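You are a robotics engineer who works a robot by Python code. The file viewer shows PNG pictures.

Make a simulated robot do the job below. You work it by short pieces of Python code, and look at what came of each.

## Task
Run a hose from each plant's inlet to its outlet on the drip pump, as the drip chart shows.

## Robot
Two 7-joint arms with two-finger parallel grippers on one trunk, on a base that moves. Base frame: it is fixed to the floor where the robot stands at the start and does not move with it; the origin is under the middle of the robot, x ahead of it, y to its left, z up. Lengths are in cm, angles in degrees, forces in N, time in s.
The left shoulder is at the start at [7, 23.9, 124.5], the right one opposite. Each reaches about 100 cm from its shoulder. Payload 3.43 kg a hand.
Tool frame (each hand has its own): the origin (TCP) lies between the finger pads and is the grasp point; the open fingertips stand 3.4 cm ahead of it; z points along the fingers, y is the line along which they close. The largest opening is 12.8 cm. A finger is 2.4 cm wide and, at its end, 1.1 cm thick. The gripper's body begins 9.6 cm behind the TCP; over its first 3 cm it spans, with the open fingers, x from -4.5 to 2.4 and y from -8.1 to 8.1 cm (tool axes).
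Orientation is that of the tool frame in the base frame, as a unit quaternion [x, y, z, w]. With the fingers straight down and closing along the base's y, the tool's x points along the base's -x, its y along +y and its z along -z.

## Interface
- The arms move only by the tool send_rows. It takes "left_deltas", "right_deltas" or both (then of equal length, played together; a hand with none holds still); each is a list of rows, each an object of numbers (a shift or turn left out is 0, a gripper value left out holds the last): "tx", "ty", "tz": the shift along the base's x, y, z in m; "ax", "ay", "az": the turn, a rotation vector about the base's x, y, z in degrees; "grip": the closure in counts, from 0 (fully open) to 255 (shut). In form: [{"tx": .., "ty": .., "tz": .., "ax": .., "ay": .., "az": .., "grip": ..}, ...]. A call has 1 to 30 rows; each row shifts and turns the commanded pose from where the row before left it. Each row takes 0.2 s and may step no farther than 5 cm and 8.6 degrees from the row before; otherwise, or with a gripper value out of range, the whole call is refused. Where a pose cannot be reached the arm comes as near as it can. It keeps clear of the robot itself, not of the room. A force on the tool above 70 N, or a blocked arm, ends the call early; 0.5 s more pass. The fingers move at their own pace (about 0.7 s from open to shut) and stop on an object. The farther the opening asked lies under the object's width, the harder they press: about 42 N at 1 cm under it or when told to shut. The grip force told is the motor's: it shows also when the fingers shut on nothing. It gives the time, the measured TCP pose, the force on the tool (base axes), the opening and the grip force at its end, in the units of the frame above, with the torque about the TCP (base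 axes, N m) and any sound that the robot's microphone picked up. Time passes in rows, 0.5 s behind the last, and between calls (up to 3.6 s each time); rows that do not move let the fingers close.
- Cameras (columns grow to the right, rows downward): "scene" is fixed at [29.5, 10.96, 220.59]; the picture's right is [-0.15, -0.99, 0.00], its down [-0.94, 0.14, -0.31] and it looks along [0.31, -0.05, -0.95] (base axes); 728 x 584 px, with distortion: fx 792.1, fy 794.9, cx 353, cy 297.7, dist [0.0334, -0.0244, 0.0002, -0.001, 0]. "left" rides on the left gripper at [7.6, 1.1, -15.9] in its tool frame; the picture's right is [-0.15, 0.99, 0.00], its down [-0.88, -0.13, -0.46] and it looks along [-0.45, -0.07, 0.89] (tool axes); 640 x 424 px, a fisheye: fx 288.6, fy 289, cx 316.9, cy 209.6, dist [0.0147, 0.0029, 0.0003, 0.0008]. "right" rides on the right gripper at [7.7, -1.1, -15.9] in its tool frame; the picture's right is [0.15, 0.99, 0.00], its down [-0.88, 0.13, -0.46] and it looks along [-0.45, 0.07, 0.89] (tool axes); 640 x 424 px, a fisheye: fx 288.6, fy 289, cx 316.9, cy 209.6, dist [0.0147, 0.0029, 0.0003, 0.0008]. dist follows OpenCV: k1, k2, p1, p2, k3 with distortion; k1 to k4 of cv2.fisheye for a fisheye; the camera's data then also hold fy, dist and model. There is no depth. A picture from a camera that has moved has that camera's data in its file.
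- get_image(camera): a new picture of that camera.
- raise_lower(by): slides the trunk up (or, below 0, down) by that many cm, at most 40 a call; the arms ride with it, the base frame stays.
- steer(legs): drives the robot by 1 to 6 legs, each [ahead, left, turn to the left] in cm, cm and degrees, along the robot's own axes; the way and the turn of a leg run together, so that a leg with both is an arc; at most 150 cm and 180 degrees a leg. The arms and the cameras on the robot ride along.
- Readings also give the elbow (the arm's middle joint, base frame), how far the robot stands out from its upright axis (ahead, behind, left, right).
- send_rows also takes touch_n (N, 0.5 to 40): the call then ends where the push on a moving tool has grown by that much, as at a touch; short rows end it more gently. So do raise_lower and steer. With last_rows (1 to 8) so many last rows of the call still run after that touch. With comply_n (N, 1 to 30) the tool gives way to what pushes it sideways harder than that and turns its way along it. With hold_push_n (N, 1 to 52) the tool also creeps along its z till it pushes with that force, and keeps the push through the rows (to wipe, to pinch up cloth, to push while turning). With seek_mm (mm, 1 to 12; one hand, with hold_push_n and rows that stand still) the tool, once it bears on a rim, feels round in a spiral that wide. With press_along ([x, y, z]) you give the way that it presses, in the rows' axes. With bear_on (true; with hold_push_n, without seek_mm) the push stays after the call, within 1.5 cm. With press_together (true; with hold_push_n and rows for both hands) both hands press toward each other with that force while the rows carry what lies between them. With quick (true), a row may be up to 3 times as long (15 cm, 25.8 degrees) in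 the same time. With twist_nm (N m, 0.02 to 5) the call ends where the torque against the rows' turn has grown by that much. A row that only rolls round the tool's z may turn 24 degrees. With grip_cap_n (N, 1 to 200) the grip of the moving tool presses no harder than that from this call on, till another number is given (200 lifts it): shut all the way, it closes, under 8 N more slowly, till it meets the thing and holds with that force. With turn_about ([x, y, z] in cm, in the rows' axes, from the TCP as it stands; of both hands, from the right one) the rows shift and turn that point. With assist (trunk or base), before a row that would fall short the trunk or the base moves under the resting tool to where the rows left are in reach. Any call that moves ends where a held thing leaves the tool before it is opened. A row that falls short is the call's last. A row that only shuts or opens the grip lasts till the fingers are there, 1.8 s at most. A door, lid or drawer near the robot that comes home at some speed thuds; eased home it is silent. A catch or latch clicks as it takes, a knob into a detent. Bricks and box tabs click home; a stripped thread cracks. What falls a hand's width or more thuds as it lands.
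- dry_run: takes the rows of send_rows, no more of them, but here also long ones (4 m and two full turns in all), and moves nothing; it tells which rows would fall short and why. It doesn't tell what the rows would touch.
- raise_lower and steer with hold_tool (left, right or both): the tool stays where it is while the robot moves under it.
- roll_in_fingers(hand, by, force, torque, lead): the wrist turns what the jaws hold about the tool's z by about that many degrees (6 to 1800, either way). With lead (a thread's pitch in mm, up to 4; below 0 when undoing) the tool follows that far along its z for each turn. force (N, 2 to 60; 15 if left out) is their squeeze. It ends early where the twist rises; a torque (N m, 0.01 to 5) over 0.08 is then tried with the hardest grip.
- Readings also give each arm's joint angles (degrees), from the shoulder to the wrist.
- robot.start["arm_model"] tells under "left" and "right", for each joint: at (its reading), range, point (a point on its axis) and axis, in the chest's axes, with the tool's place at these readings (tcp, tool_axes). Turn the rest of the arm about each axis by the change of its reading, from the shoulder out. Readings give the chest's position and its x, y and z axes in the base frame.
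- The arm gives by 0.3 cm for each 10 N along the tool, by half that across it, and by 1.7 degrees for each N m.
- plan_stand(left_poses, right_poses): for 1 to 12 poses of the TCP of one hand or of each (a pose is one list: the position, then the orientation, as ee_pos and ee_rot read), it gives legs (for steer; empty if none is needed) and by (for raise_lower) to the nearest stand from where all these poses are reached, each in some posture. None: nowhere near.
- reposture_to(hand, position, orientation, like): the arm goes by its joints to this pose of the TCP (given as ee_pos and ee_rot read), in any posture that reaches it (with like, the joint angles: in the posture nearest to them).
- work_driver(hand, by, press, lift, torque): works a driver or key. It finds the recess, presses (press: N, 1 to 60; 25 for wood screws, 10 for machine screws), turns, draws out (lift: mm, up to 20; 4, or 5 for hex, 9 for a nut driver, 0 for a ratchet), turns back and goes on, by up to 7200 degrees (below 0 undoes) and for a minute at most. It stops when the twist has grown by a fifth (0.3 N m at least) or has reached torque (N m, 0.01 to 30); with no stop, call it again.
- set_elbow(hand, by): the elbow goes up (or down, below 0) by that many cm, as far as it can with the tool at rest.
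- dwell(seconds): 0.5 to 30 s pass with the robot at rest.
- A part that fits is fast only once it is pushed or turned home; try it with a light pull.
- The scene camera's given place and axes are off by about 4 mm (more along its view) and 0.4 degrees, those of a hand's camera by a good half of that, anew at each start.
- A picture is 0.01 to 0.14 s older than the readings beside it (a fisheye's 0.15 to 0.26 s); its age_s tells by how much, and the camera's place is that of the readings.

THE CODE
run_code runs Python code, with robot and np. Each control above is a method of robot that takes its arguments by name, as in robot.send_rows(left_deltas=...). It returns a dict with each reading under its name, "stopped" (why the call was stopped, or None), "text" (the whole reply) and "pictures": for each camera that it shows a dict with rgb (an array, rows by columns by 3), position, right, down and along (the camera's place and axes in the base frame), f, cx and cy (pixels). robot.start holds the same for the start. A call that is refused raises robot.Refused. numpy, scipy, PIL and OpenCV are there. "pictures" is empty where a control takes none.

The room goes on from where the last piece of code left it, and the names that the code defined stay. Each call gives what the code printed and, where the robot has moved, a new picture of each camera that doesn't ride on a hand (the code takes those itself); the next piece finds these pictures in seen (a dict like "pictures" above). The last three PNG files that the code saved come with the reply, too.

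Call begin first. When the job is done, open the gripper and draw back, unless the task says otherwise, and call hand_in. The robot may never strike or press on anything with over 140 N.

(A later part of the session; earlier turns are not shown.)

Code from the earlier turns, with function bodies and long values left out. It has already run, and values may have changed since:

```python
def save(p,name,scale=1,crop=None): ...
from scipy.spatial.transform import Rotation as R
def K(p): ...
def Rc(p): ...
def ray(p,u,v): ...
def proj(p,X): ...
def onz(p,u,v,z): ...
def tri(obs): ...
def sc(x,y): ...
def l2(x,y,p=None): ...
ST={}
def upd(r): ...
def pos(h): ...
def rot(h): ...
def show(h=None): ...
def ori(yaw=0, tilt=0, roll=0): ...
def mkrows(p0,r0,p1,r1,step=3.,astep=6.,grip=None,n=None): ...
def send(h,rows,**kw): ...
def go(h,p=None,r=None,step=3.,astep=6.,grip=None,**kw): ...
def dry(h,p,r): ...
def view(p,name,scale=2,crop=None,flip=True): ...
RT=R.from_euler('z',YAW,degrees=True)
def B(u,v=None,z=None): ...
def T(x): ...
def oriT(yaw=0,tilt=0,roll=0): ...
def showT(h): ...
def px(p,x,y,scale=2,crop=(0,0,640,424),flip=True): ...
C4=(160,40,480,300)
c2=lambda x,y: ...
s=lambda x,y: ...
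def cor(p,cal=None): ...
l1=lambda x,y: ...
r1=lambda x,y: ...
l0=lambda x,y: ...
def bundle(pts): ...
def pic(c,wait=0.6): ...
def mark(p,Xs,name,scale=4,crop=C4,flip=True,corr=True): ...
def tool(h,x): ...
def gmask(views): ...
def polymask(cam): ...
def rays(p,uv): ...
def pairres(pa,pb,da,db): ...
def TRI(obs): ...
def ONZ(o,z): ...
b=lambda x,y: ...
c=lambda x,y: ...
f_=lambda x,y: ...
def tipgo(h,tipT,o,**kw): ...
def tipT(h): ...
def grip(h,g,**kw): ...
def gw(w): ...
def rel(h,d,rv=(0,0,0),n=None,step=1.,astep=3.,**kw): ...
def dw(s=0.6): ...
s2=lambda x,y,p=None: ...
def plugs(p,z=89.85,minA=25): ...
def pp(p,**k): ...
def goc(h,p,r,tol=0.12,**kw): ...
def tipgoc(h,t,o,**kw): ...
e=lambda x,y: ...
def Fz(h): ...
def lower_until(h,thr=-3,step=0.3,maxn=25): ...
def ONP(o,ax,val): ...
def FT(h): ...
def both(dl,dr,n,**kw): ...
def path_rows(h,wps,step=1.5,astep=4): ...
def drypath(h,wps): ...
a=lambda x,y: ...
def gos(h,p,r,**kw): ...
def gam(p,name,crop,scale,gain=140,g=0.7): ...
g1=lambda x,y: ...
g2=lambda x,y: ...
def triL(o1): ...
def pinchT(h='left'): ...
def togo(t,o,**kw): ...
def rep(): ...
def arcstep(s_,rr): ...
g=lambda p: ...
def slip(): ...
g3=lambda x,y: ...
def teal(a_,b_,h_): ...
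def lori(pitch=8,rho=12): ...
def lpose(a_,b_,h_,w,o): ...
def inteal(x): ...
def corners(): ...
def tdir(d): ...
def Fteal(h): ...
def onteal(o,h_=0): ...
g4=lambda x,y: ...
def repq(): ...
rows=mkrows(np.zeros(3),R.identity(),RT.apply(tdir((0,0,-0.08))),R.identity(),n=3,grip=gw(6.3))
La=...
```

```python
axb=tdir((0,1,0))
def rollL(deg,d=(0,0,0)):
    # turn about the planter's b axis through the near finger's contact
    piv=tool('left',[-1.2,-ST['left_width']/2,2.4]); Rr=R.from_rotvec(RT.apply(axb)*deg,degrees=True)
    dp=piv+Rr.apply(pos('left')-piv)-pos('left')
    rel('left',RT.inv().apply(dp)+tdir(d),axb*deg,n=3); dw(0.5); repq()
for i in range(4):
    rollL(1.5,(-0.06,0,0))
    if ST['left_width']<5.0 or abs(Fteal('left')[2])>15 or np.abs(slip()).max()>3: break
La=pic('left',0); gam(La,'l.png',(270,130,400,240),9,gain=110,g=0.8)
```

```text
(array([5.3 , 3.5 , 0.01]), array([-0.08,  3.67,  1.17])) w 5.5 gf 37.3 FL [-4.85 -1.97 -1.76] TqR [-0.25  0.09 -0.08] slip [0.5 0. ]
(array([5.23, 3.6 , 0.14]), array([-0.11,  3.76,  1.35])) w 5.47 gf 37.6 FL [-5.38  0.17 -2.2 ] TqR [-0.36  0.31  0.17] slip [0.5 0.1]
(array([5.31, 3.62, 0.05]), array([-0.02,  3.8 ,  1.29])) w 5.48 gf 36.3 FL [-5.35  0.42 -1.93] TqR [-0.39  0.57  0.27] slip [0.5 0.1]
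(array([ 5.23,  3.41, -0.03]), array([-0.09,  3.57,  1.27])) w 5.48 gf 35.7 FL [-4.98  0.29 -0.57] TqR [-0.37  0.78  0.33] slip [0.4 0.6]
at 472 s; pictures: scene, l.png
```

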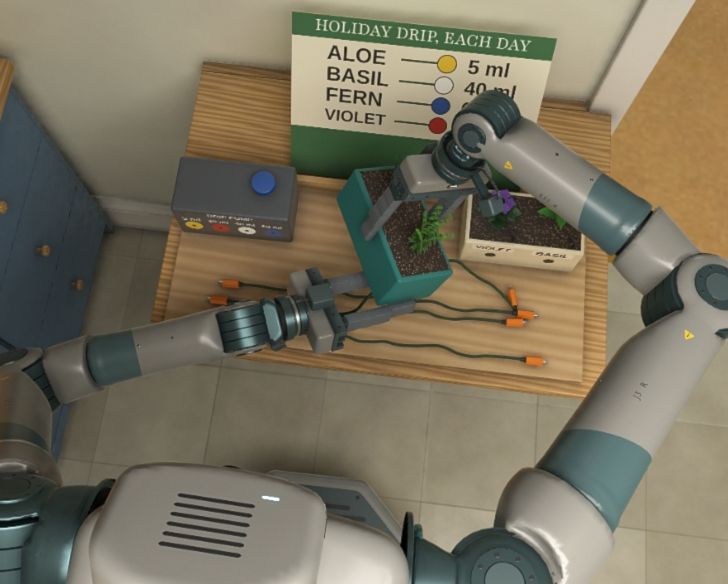

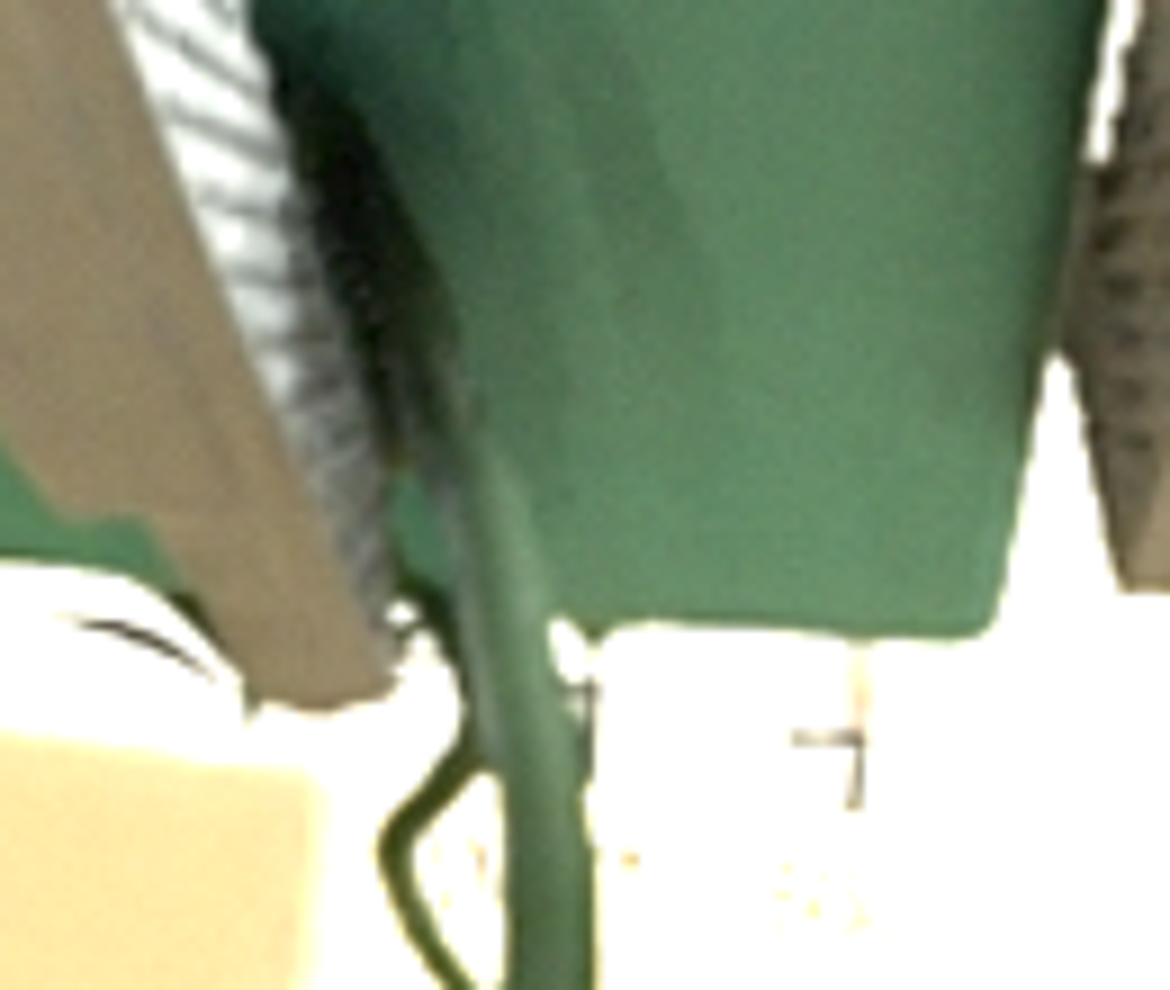

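```python
rollL(-4.5,(0.15,0,0)); grip('left',gw(6.2)); grip('left',gw(8.5)); dw(0.5); repq()
rel('left',tdir((0.3,2,-1.2)),step=1,touch_n=5)
gos('left',lpose(9.5,10,-2.2,8.5,lori(4,0)),lori(4,0),step=1,astep=3,touch_n=5); dw(0.5); repq()
LB1=pic('left',0); view(LB1,'l.png',5,(190,50,450,260))
rel('left',tdir((-3.5,1,0)),step=1,touch_n=4); LB2=pic('left'); view(LB2,'l2.png',5,(190,50,450,260))
```

```text
(array([5.31, 3.54, 0.12]), array([0.03, 3.72, 1.34])) w 5.42 gf 35.2 FL [-3.57  0.25 -3.71] TqR [0.   0.07 0.12] slip [0.4 0.7]
(array([ 6.74,  3.61, -0.26]), array([-1.46,  3.87,  1.69])) w 8.44 gf 0.1 FL [-0.47  1.05  0.42] TqR [-0.22 -0.15 -0.01] slip [0.3 0.7]
(array([ 9.72, 10.07, -2.32]), array([ 1.28, 10.09, -2.29])) w 8.44 gf 0.1 FL [-0.25 -0.16  0.29] TqR [-0.2  -0.15  0.  ] slip [0.3 0.7]
at 487 s; pictures: scene, l.png, l2.png
```

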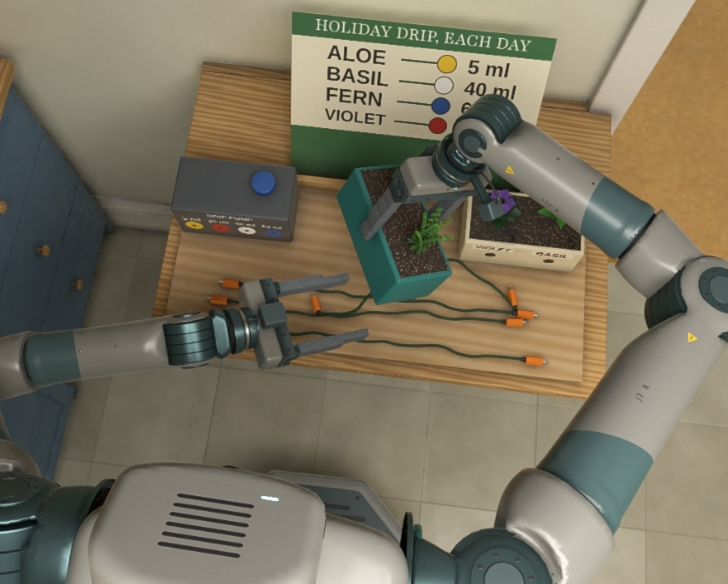

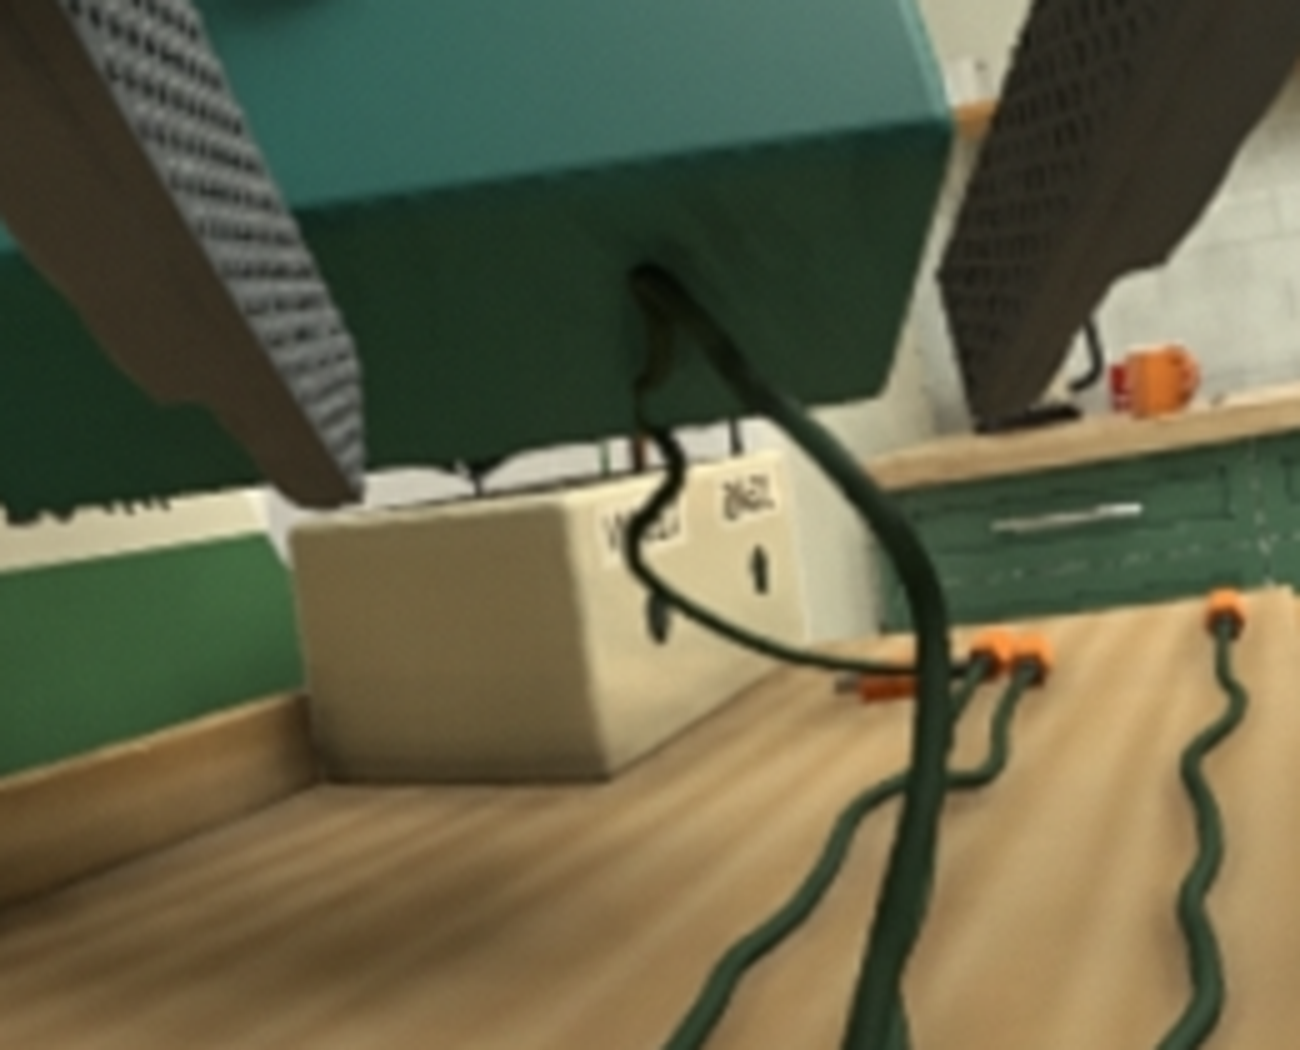

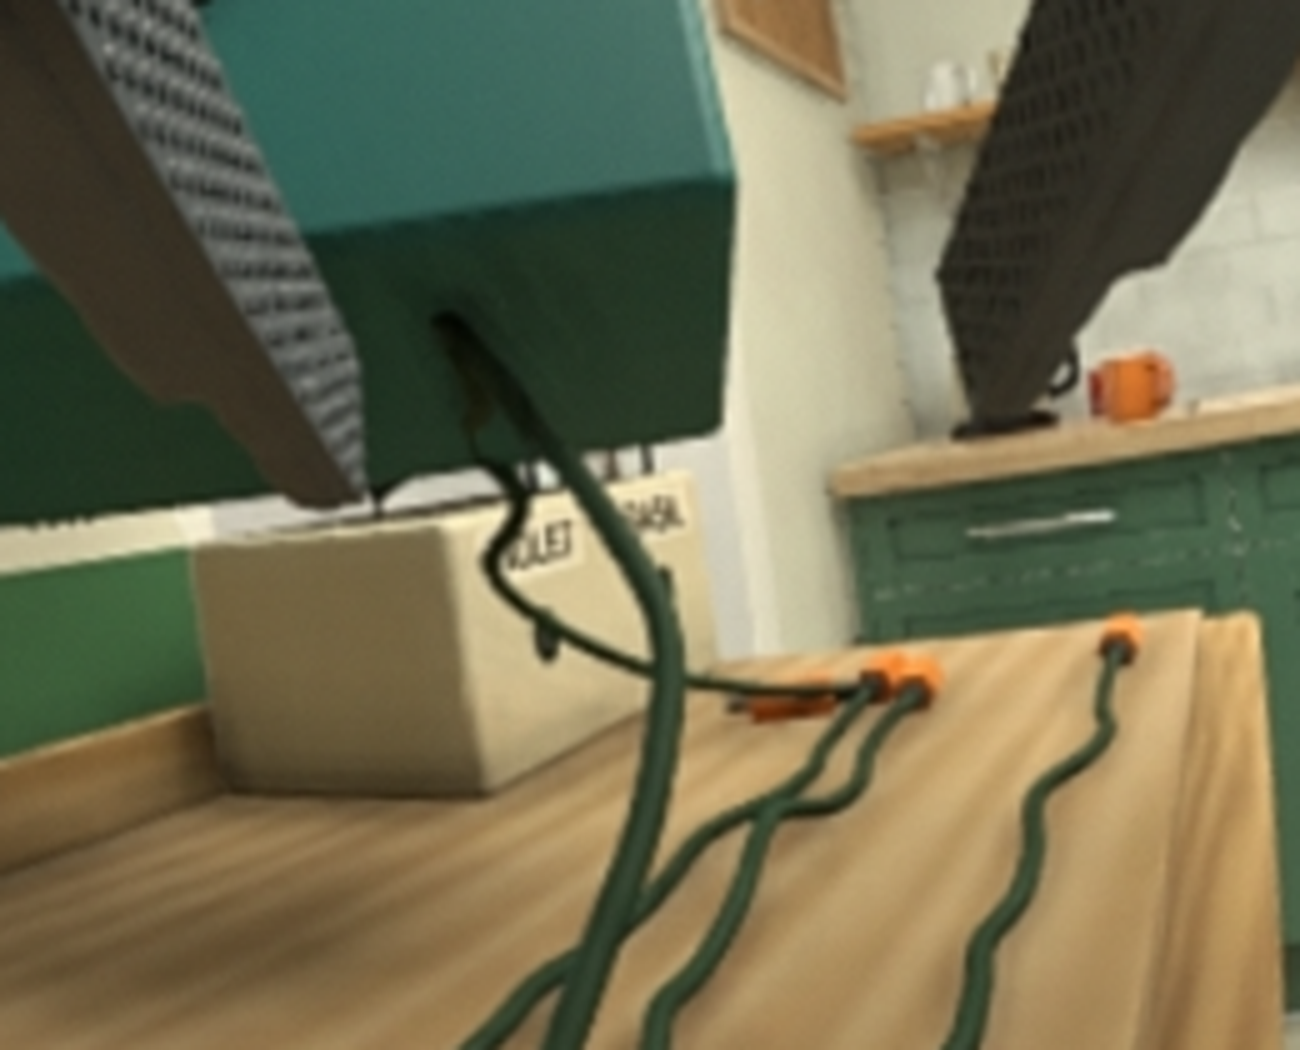

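```python
CB=(190,50,450,260)
def tricurve(pa,ptsa,pb,polyb,scale=5,crop=CB):
    polyb=np.array(polyb,float); dn=np.vstack([np.linspace(a_,b_,30) for a_,b_ in zip(polyb[:-1],polyb[1:])]); out=[]
    for xy in ptsa:
        X,e=min((TRI([px(pa,*xy,scale,crop),px(pb,*q,scale,crop)]) for q in dn),key=lambda t:t[1][0]); out.append(X)
    return np.array(out)
C_=tricurve(LB1,[(648,278),(750,390),(830,460),(900,540),(930,620),(932,760),(900,920)],LB2,[(446,320),(530,430),(600,510),(650,585),(668,660),(655,790),(610,920),(565,1040)])
for X in C_: print(X,inteal(B(X)))
print(corners(), inteal(tool('left',[0,0,2.4])))
```

```text
[ 57.96   5.47 101.74] [5.34 6.12 0.45]
[56.1   6.27 99.5 ] [ 3.98  6.59 -2.2 ]
[54.59  7.38 98.2 ] [ 3.06  7.59 -4.04]
[53.36  8.62 96.94] [ 2.45  8.58 -5.85]
[52.82  9.75 95.9 ] [ 2.43  9.31 -7.31]
[52.64 11.49 94.35] [ 2.99 10.2  -9.4 ]
[52.81 13.36 92.9 ] [  3.92  11.1  -11.39]
(array([ 6.13, 11.08, -2.51]), array([-2.31, 11.11, -2.48])) [ 1.91 12.01 -3.76]
at 487 s; pictures: none, as the robot has not moved
```

```python
OL=lori(0,0)
def pin(a_,b_,h_,**kw): return go('left',teal(a_,b_,h_)-OL.apply([0,0,2.2]),OL,**kw)
pin(2.7,8.0,-4.9,step=1,grip=gw(4),touch_n=4); 
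grip('left',gw(1.0)); grip('left',255,grip_cap_n=200); 
def repp(): print(inteal(tool('left',[0,0,2.2])),'w',ST['left_width'],'FL',Fteal('left'),'TqR',RT.inv().apply(ST['right_ft_torque']),'slip',slip())
repp()
if ST['left_width']>0.3:
    for t in [(3.6,9.2,-4.2),(4.7,10.4,-3.0),(5.6,11.3,-1.7)]:
        pin(*t,step=0.6,touch_n=10); st=ST['stopped']; dw(0.5); repp()
        if st: break
La=pic('left',0); view(La,'l.png',5,CB)
```

```text
[ 2.97  8.01 -4.79] w 0.41 FL [ 1.26 -0.57  2.54] TqR [-0.22 -0.05  0.03] slip [0.4 0.7]
[ 3.16  9.28 -4.25] w 0.41 FL [-1.29 -0.4  -1.46] TqR [-0.15 -0.13 -0.01] slip [0.3 0.7]
[ 4.86 10.42 -3.09] w 0.41 FL [-1.43  0.07 -1.22] TqR [-0.24 -0.16 -0.03] slip [0.3 0.7]
[ 5.63 11.06 -1.52] w 0.41 FL [-1.98 -2.82 -1.14] TqR [ 0.03  0.07 -0.16] slip [0.3 0.7]
at 496 s; pictures: scene, l.png
```

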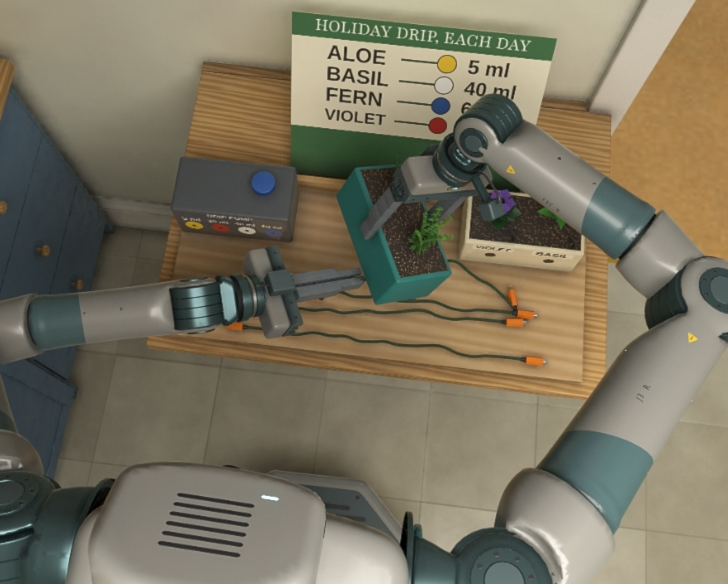

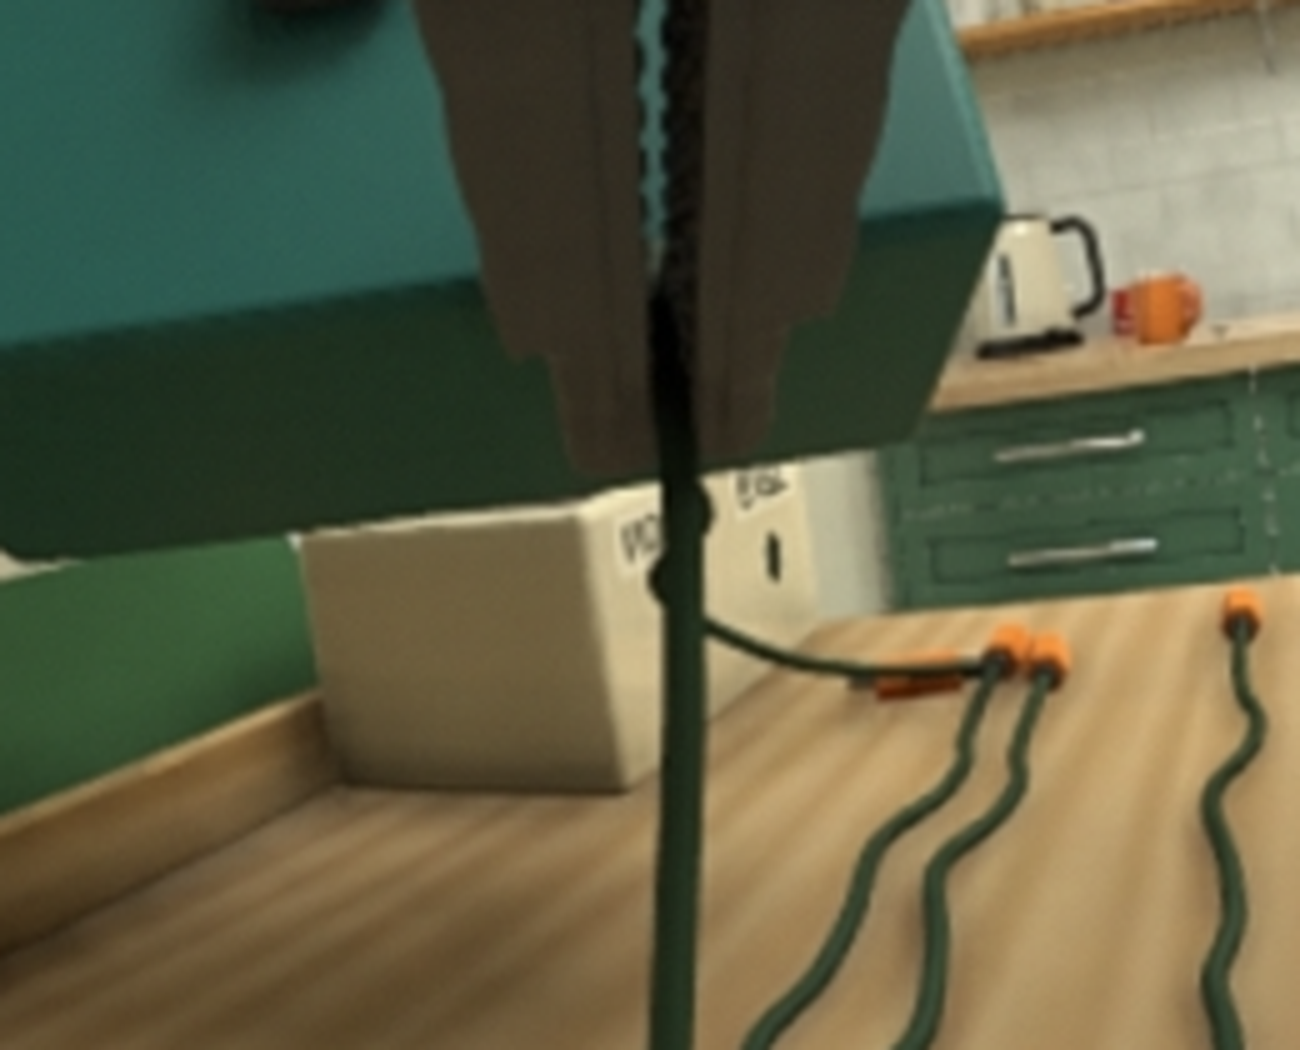

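```python
for i in range(18):
    rel('left',tdir((0.02,0.4,-0.03)),n=2); dw(0.5); repp()
    if np.linalg.norm(Fteal('left'))>31 or np.abs(slip()).max()>4 or ST['stopped'] or ST['left_width']<0.25: break
La=pic('left',0); view(La,'l.png',5,CB)
```

```text
[ 5.66 11.39 -1.65] w 0.41 FL [-0.54 -5.52 -1.34] TqR [ 0.16  0.1  -0.24] slip [0.3 0.7]
[ 5.55 11.42 -1.71] w 0.41 FL [-1.12 -6.89 -0.12] TqR [ 0.29  0.21 -0.34] slip [0.4 0.7]
[ 5.52 11.44 -1.9 ] w 0.41 FL [-1.26 -8.98 -0.5 ] TqR [ 0.52  0.3  -0.53] slip [0.4 0.7]
[ 5.29 11.56 -1.82] w 0.41 FL [ -1.09 -12.22   0.17] TqR [ 0.78  0.5  -0.72] slip [0.4 0.7]
[ 5.33 11.69 -1.87] w 0.41 FL [ -1.49 -16.51   1.47] TqR [ 0.99  0.56 -0.86] slip [0.4 0.7]
[ 5.3  11.73 -1.93] w 0.41 FL [ -1.88 -19.23   2.13] TqR [ 1.22  0.75 -0.96] slip [0.4 0.7]
[ 5.36 11.6  -1.89] w 0.41 FL [ -1.77 -21.43   2.24] TqR [ 1.38  0.92 -1.09] slip [0.5 0.7]
[ 5.24 11.7  -1.95] w 0.41 FL [ -0.57 -25.64   4.67] TqR [ 1.67  1.12 -1.29] slip [0.1 0.5]
[ 5.08 11.76 -2.07] w 0.41 FL [  0.72 -29.56   4.72] TqR [ 1.88  1.25 -1.47] slip [-0.1  0.2]
[ 5.35 11.69 -2.15] w 0.41 FL [ -0.36 -32.3    5.31] TqR [ 2.12  1.35 -1.65] slip [-0.1 -0.4]
at 512 s; pictures: scene, l.png
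```

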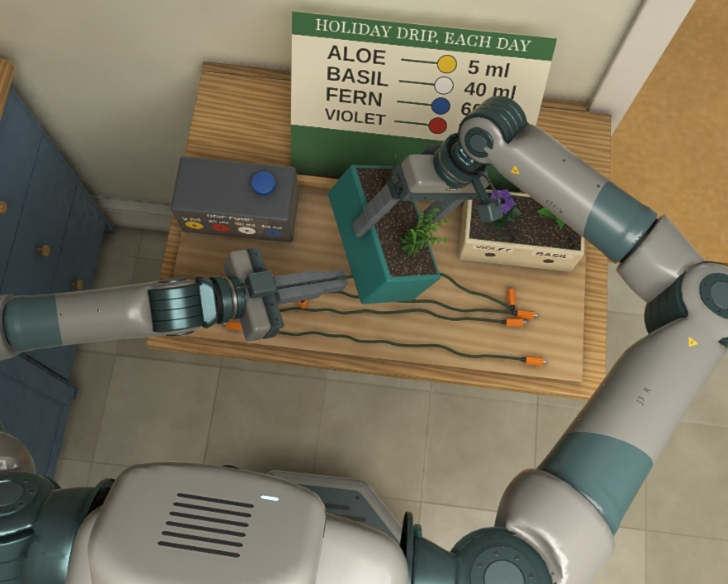

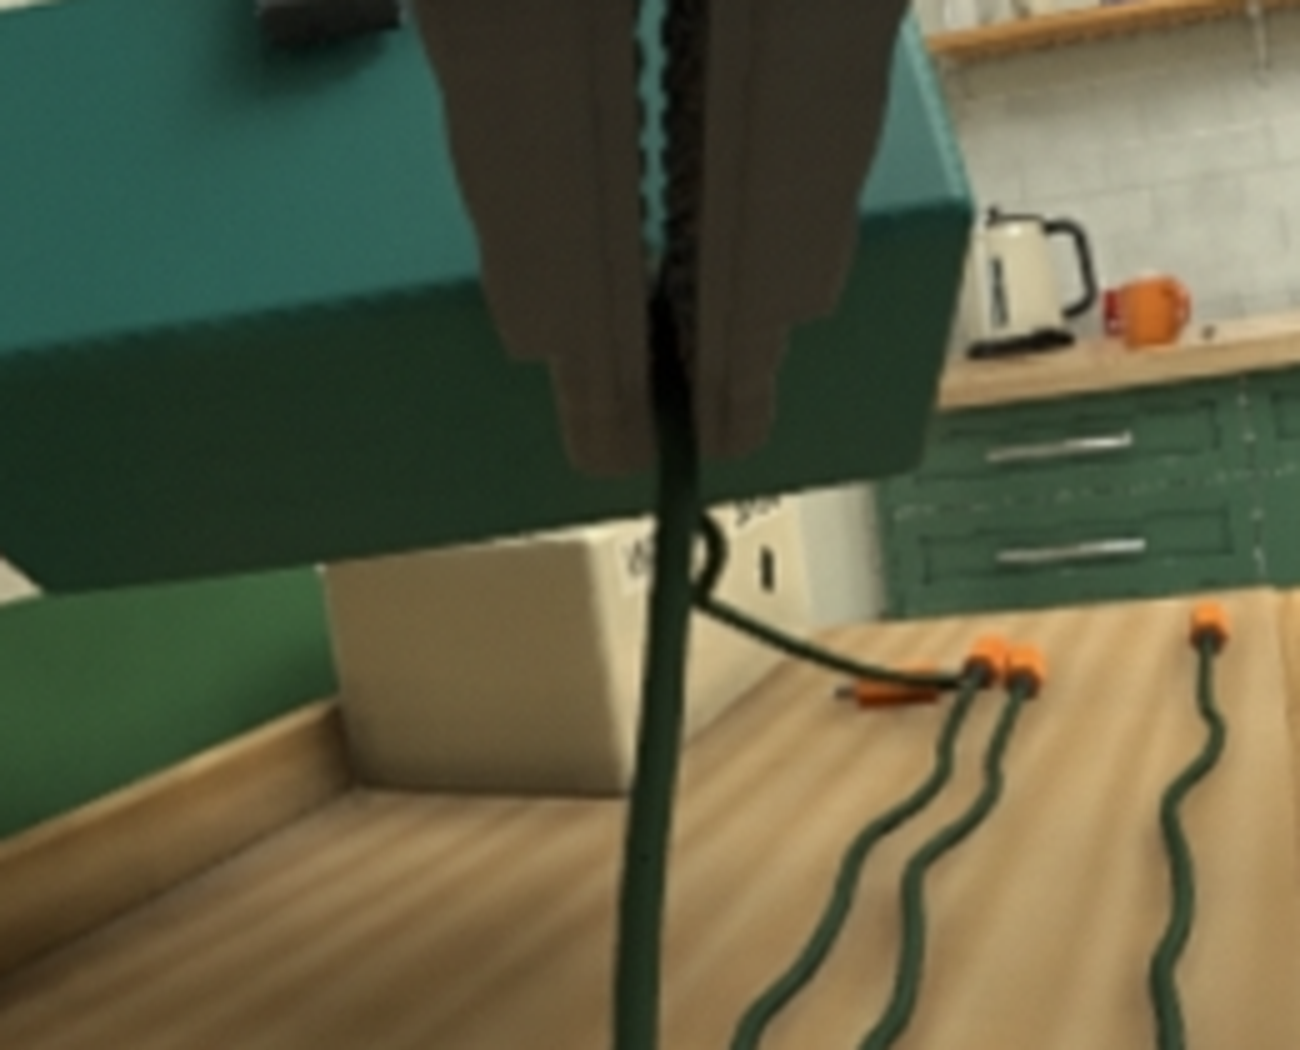

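```python
rel('left',tdir((-0.2,-4.3,0.3)),step=0.6); dw(0.5); repp()
pin(5.0,11.0,-3.2,step=0.6); grip('left',gw(1.2)); grip('left',gw(5)); 
rel('left',tdir((0,6,0)),step=1.5,touch_n=5); showT('left')
gos('left',B(50,28,104),oriT(-45,40),step=2,astep=4); showT('left')
tipgo('right',(67,5,106),oriT(0,0,0),step=1,astep=2.5); dw(0.5); showT('right'); print(slip())
La=pic('left',0); view(La,'l.png',4,C4); Sa=pic('scene',0); save(Sa,'s.png',3,(140,130,630,410))
```

```text
[ 5.8  11.58 -1.42] w 0.41 FL [-1.79  5.17 -1.37] TqR [-0.55 -0.34  0.23] slip [-0.2 -0.5]
left T [ 52.11  17.07 103.18] z [ 0.39 -0.83 -0.4 ] x [-0.16  0.37 -0.92] F [-0.18 -0.88 -0.6 ] Tq [0.04 0.   0.02] w 4.99 gf 0.1 
   q [39.3, 46.2, -75.8, 128.4, -155.6, 27.9, -154.0] elbT [ 32.6   68.57 114.2 ] 
go err 0.43 0.4
left T [ 49.84  27.79 103.66] z [ 0.45 -0.46 -0.76] x [-0.54  0.54 -0.64] F [ 0.24 -0.14 -0.9 ] Tq [-0.04 -0.01 -0.01] w 4.99 gf 0.1 
   q [44.3, 51.4, -72.0, 143.4, -148.0, 68.6, -138.1] elbT [ 32.74  71.65 117.91] 
right T [ 66.91   4.81 109.47] z [-0.    0.01 -1.  ] x [-1. -0.  0.] F [ -0.16   0.58 -16.3 ] Tq [ 0.   -0.05 -0.04] w 10.2 gf 41.5 
   q [84.5, 28.7, -89.0, 96.9, -95.0, 88.5, -111.8] elbT [ 50.65 -25.2  134.24] 
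[ 0.  -0.6]
at 527 s; pictures: scene, l.png, s.png
```

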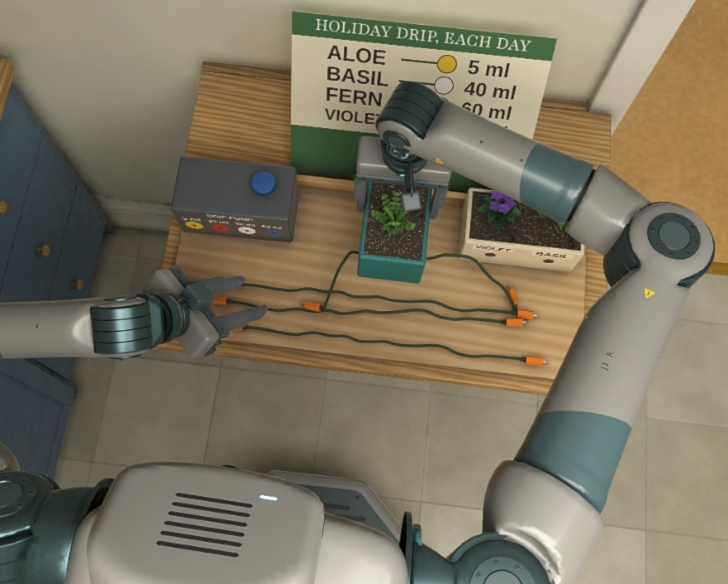

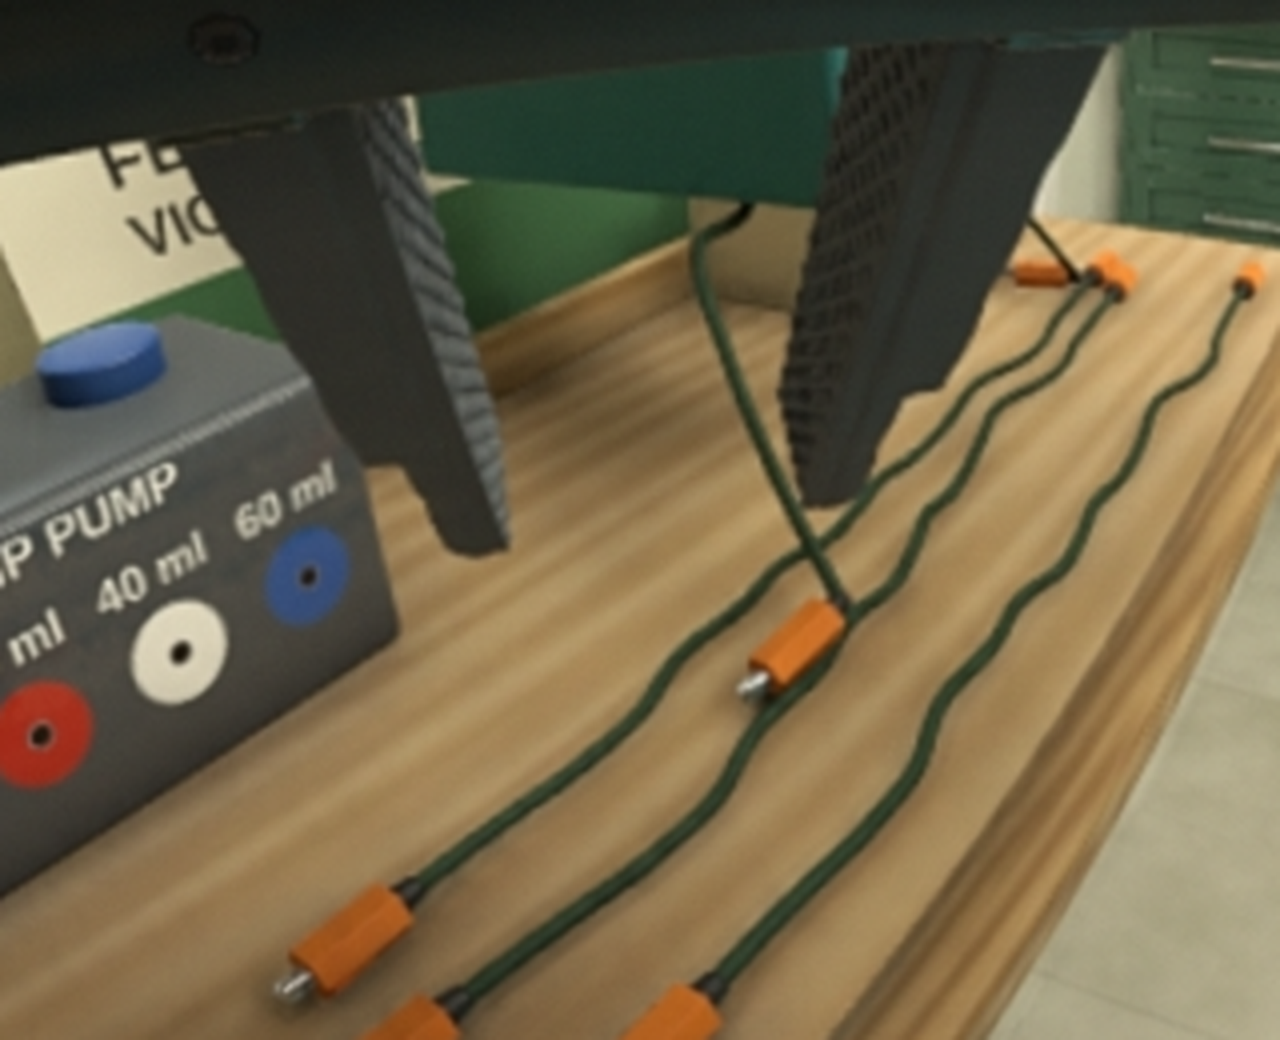

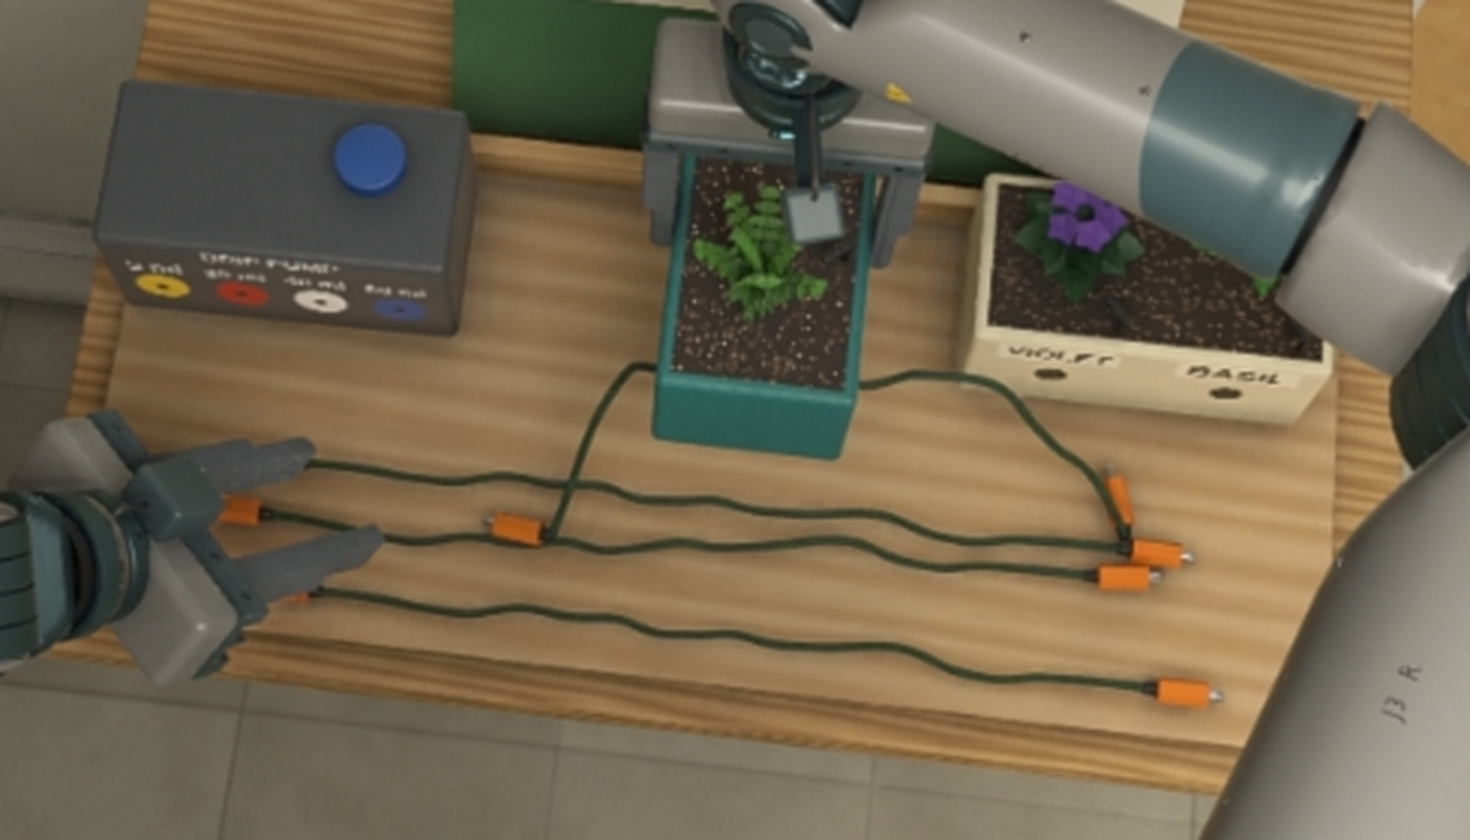

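```python
gos('left',B(52,36,112),oriT(-10,10),step=2,astep=4)
wps=[((66,6,105),oriT(-45,0)),((65.5,8,103),oriT(-90,0)),((67,8,99.5),oriT(-90,0))]
t=drypath('right',wps); print(t)
if 'short' not in t: send('right',path_rows('right',wps,1,3.5)); dw(0.5); showT('right')
La=pic('left',0); view(La,'l.png',4,(80,40,400,300)); Sa=pic('scene',0); save(Sa,'s.png',3,(140,130,630,410))
```

```text
every row is in reach
right T [ 66.95   8.02 103.  ] z [-0.01  0.   -1.  ] x [0. 1. 0.] F [ -1.35  -0.36 -16.1 ] Tq [-0.01  0.02  0.01] w 10.2 gf 42.2 
   q [76.7, 24.0, -87.8, 92.5, -102.1, 87.3, -21.1] elbT [ 51.18 -21.9  129.24]
at 537 s; pictures: scene, l.png, s.png
```

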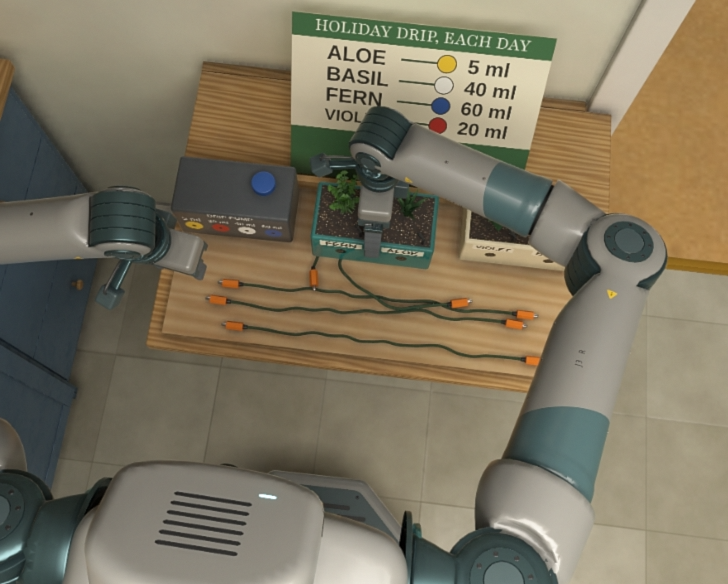

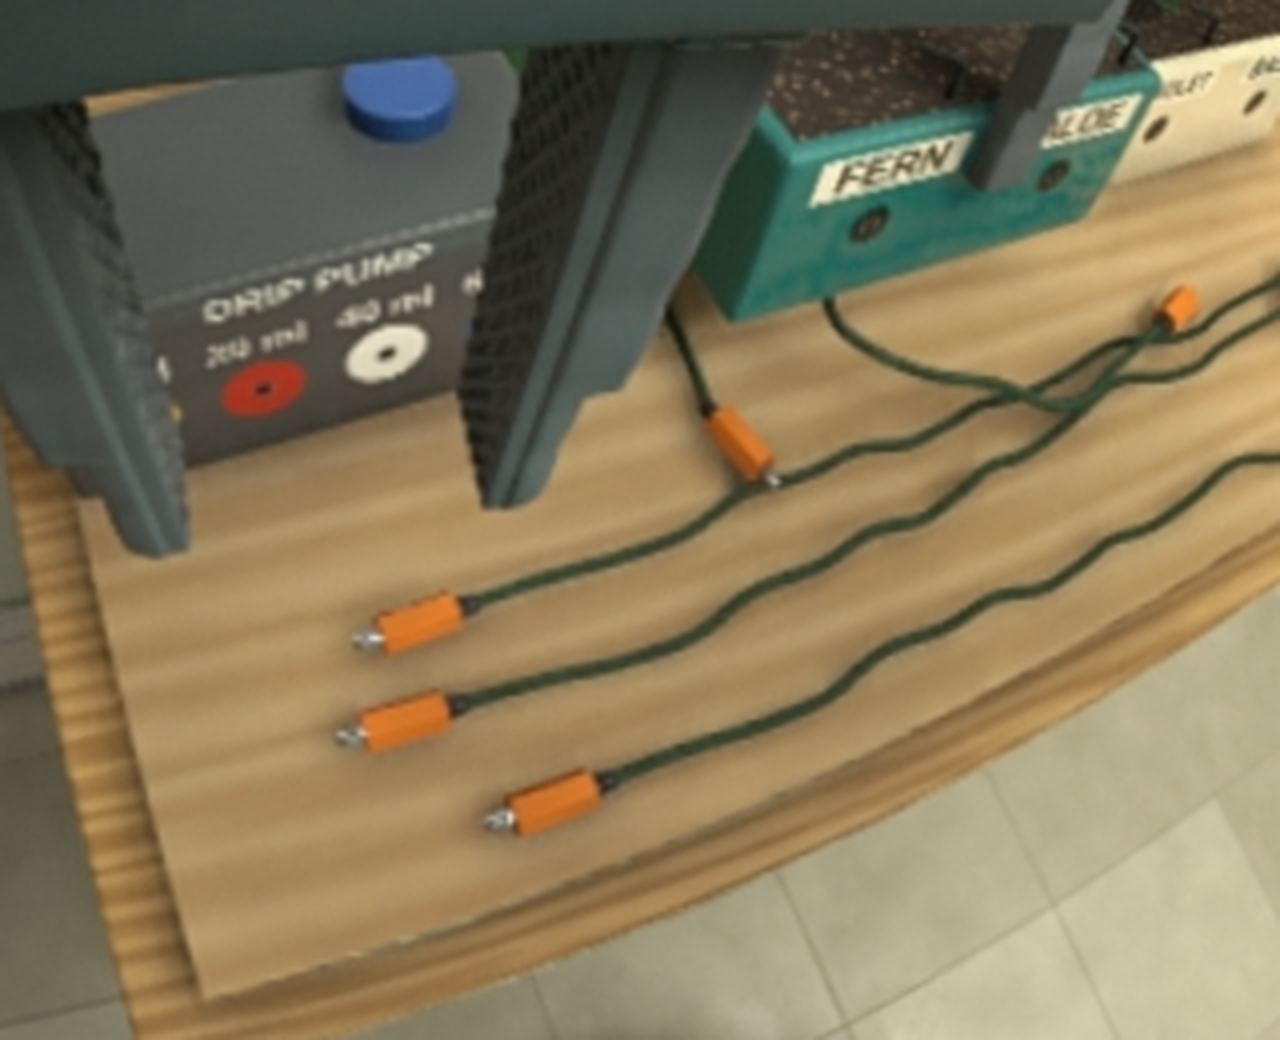

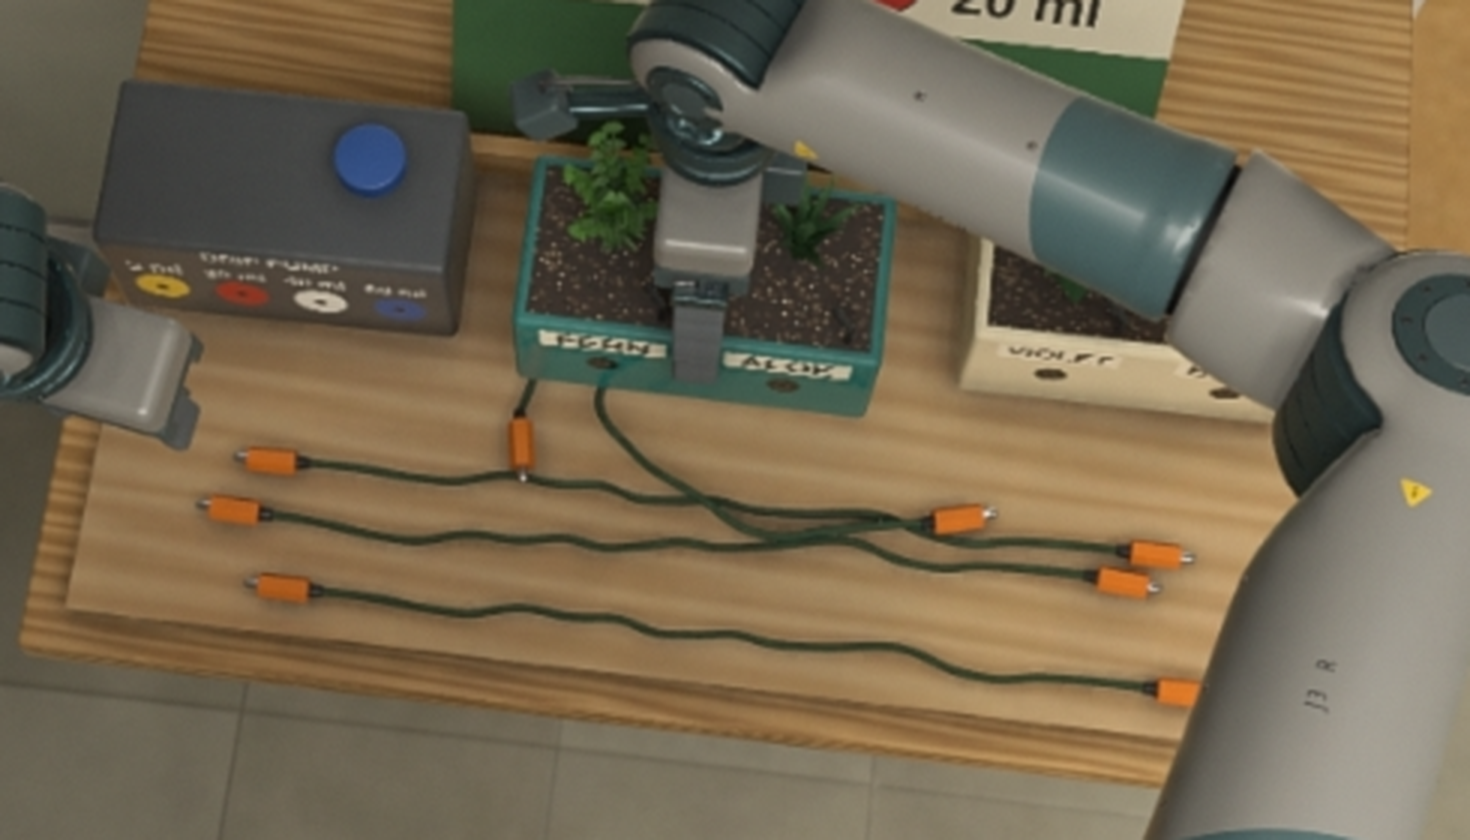

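```python
tipgo('right',(70.6,8,98.5),oriT(-90,0),step=0.7); dw(0.5); showT('right')
gos('left',B(53,20,101),oriT(0,25),step=2,astep=4,grip=gw(3.5)); showT('left')
La=pic('left'); view(La,'l.png',4,C4); pp(La)
```

```text
right T [ 70.68   8.17 101.99] z [-0.   -0.01 -1.  ] x [-0.    1.   -0.01] F [ -1.24  -0.02 -16.9 ] Tq [-0.02 -0.01  0.04] w 10.2 gf 41.8 
   q [76.7, 21.2, -88.0, 83.8, -102.5, 86.0, -27.1] elbT [ 52.12 -20.06 129.17] 
left T [ 53.05  19.85 101.2 ] z [ 0.43 -0.   -0.91] x [-0.91 -0.   -0.43] F [-0.23 -0.68  0.4 ] Tq [0.04 0.01 0.03] w 3.47 gf 0.1 
   q [66.5, 21.5, -93.5, 128.7, -139.5, 101.2, -76.4] elbT [ 49.19  52.78 121.38] 
{'c': array([49.51, 30.53, 89.85]), 'ang': np.float64(87.7), 'size': array([2.88, 1.53]), 'A': 504, 'px': array([429.35,  56.9 ])}
{'c': array([53.8 , 34.11, 89.85]), 'ang': np.float64(81.8), 'size': array([2.94, 1.56]), 'A': 363, 'px': array([458.9 ,  97.52])}
{'c': array([57.09, 32.43, 89.85]), 'ang': np.float64(86.5), 'size': array([2.87, 1.66]), 'A': 328, 'px': array([438.53, 125.73])}
{'c': array([ 49.08, -21.41,  89.85]), 'ang': np.float64(100.0), 'size': array([3.07, 1.27]), 'A': 83, 'px': array([  7.08, 162.6 ])}
{'c': array([61.85, 18.06, 89.85]), 'ang': np.float64(5.4), 'size': array([3.12, 1.26]), 'A': 230, 'px': array([304.58, 175.18])}
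{'c': array([ 55.92, -18.37,  89.85]), 'ang': np.float64(125.1), 'size': array([5.31, 2.04]), 'A': 223, 'px': array([ 46.87, 190.83])}
{'c': array([58.  , -8.14, 89.85]), 'ang': np.float64(113.9), 'size': array([2.95, 1.37]), 'A': 126, 'px': array([ 99.18, 188.43])}
at 542 s; pictures: scene, l.png
```

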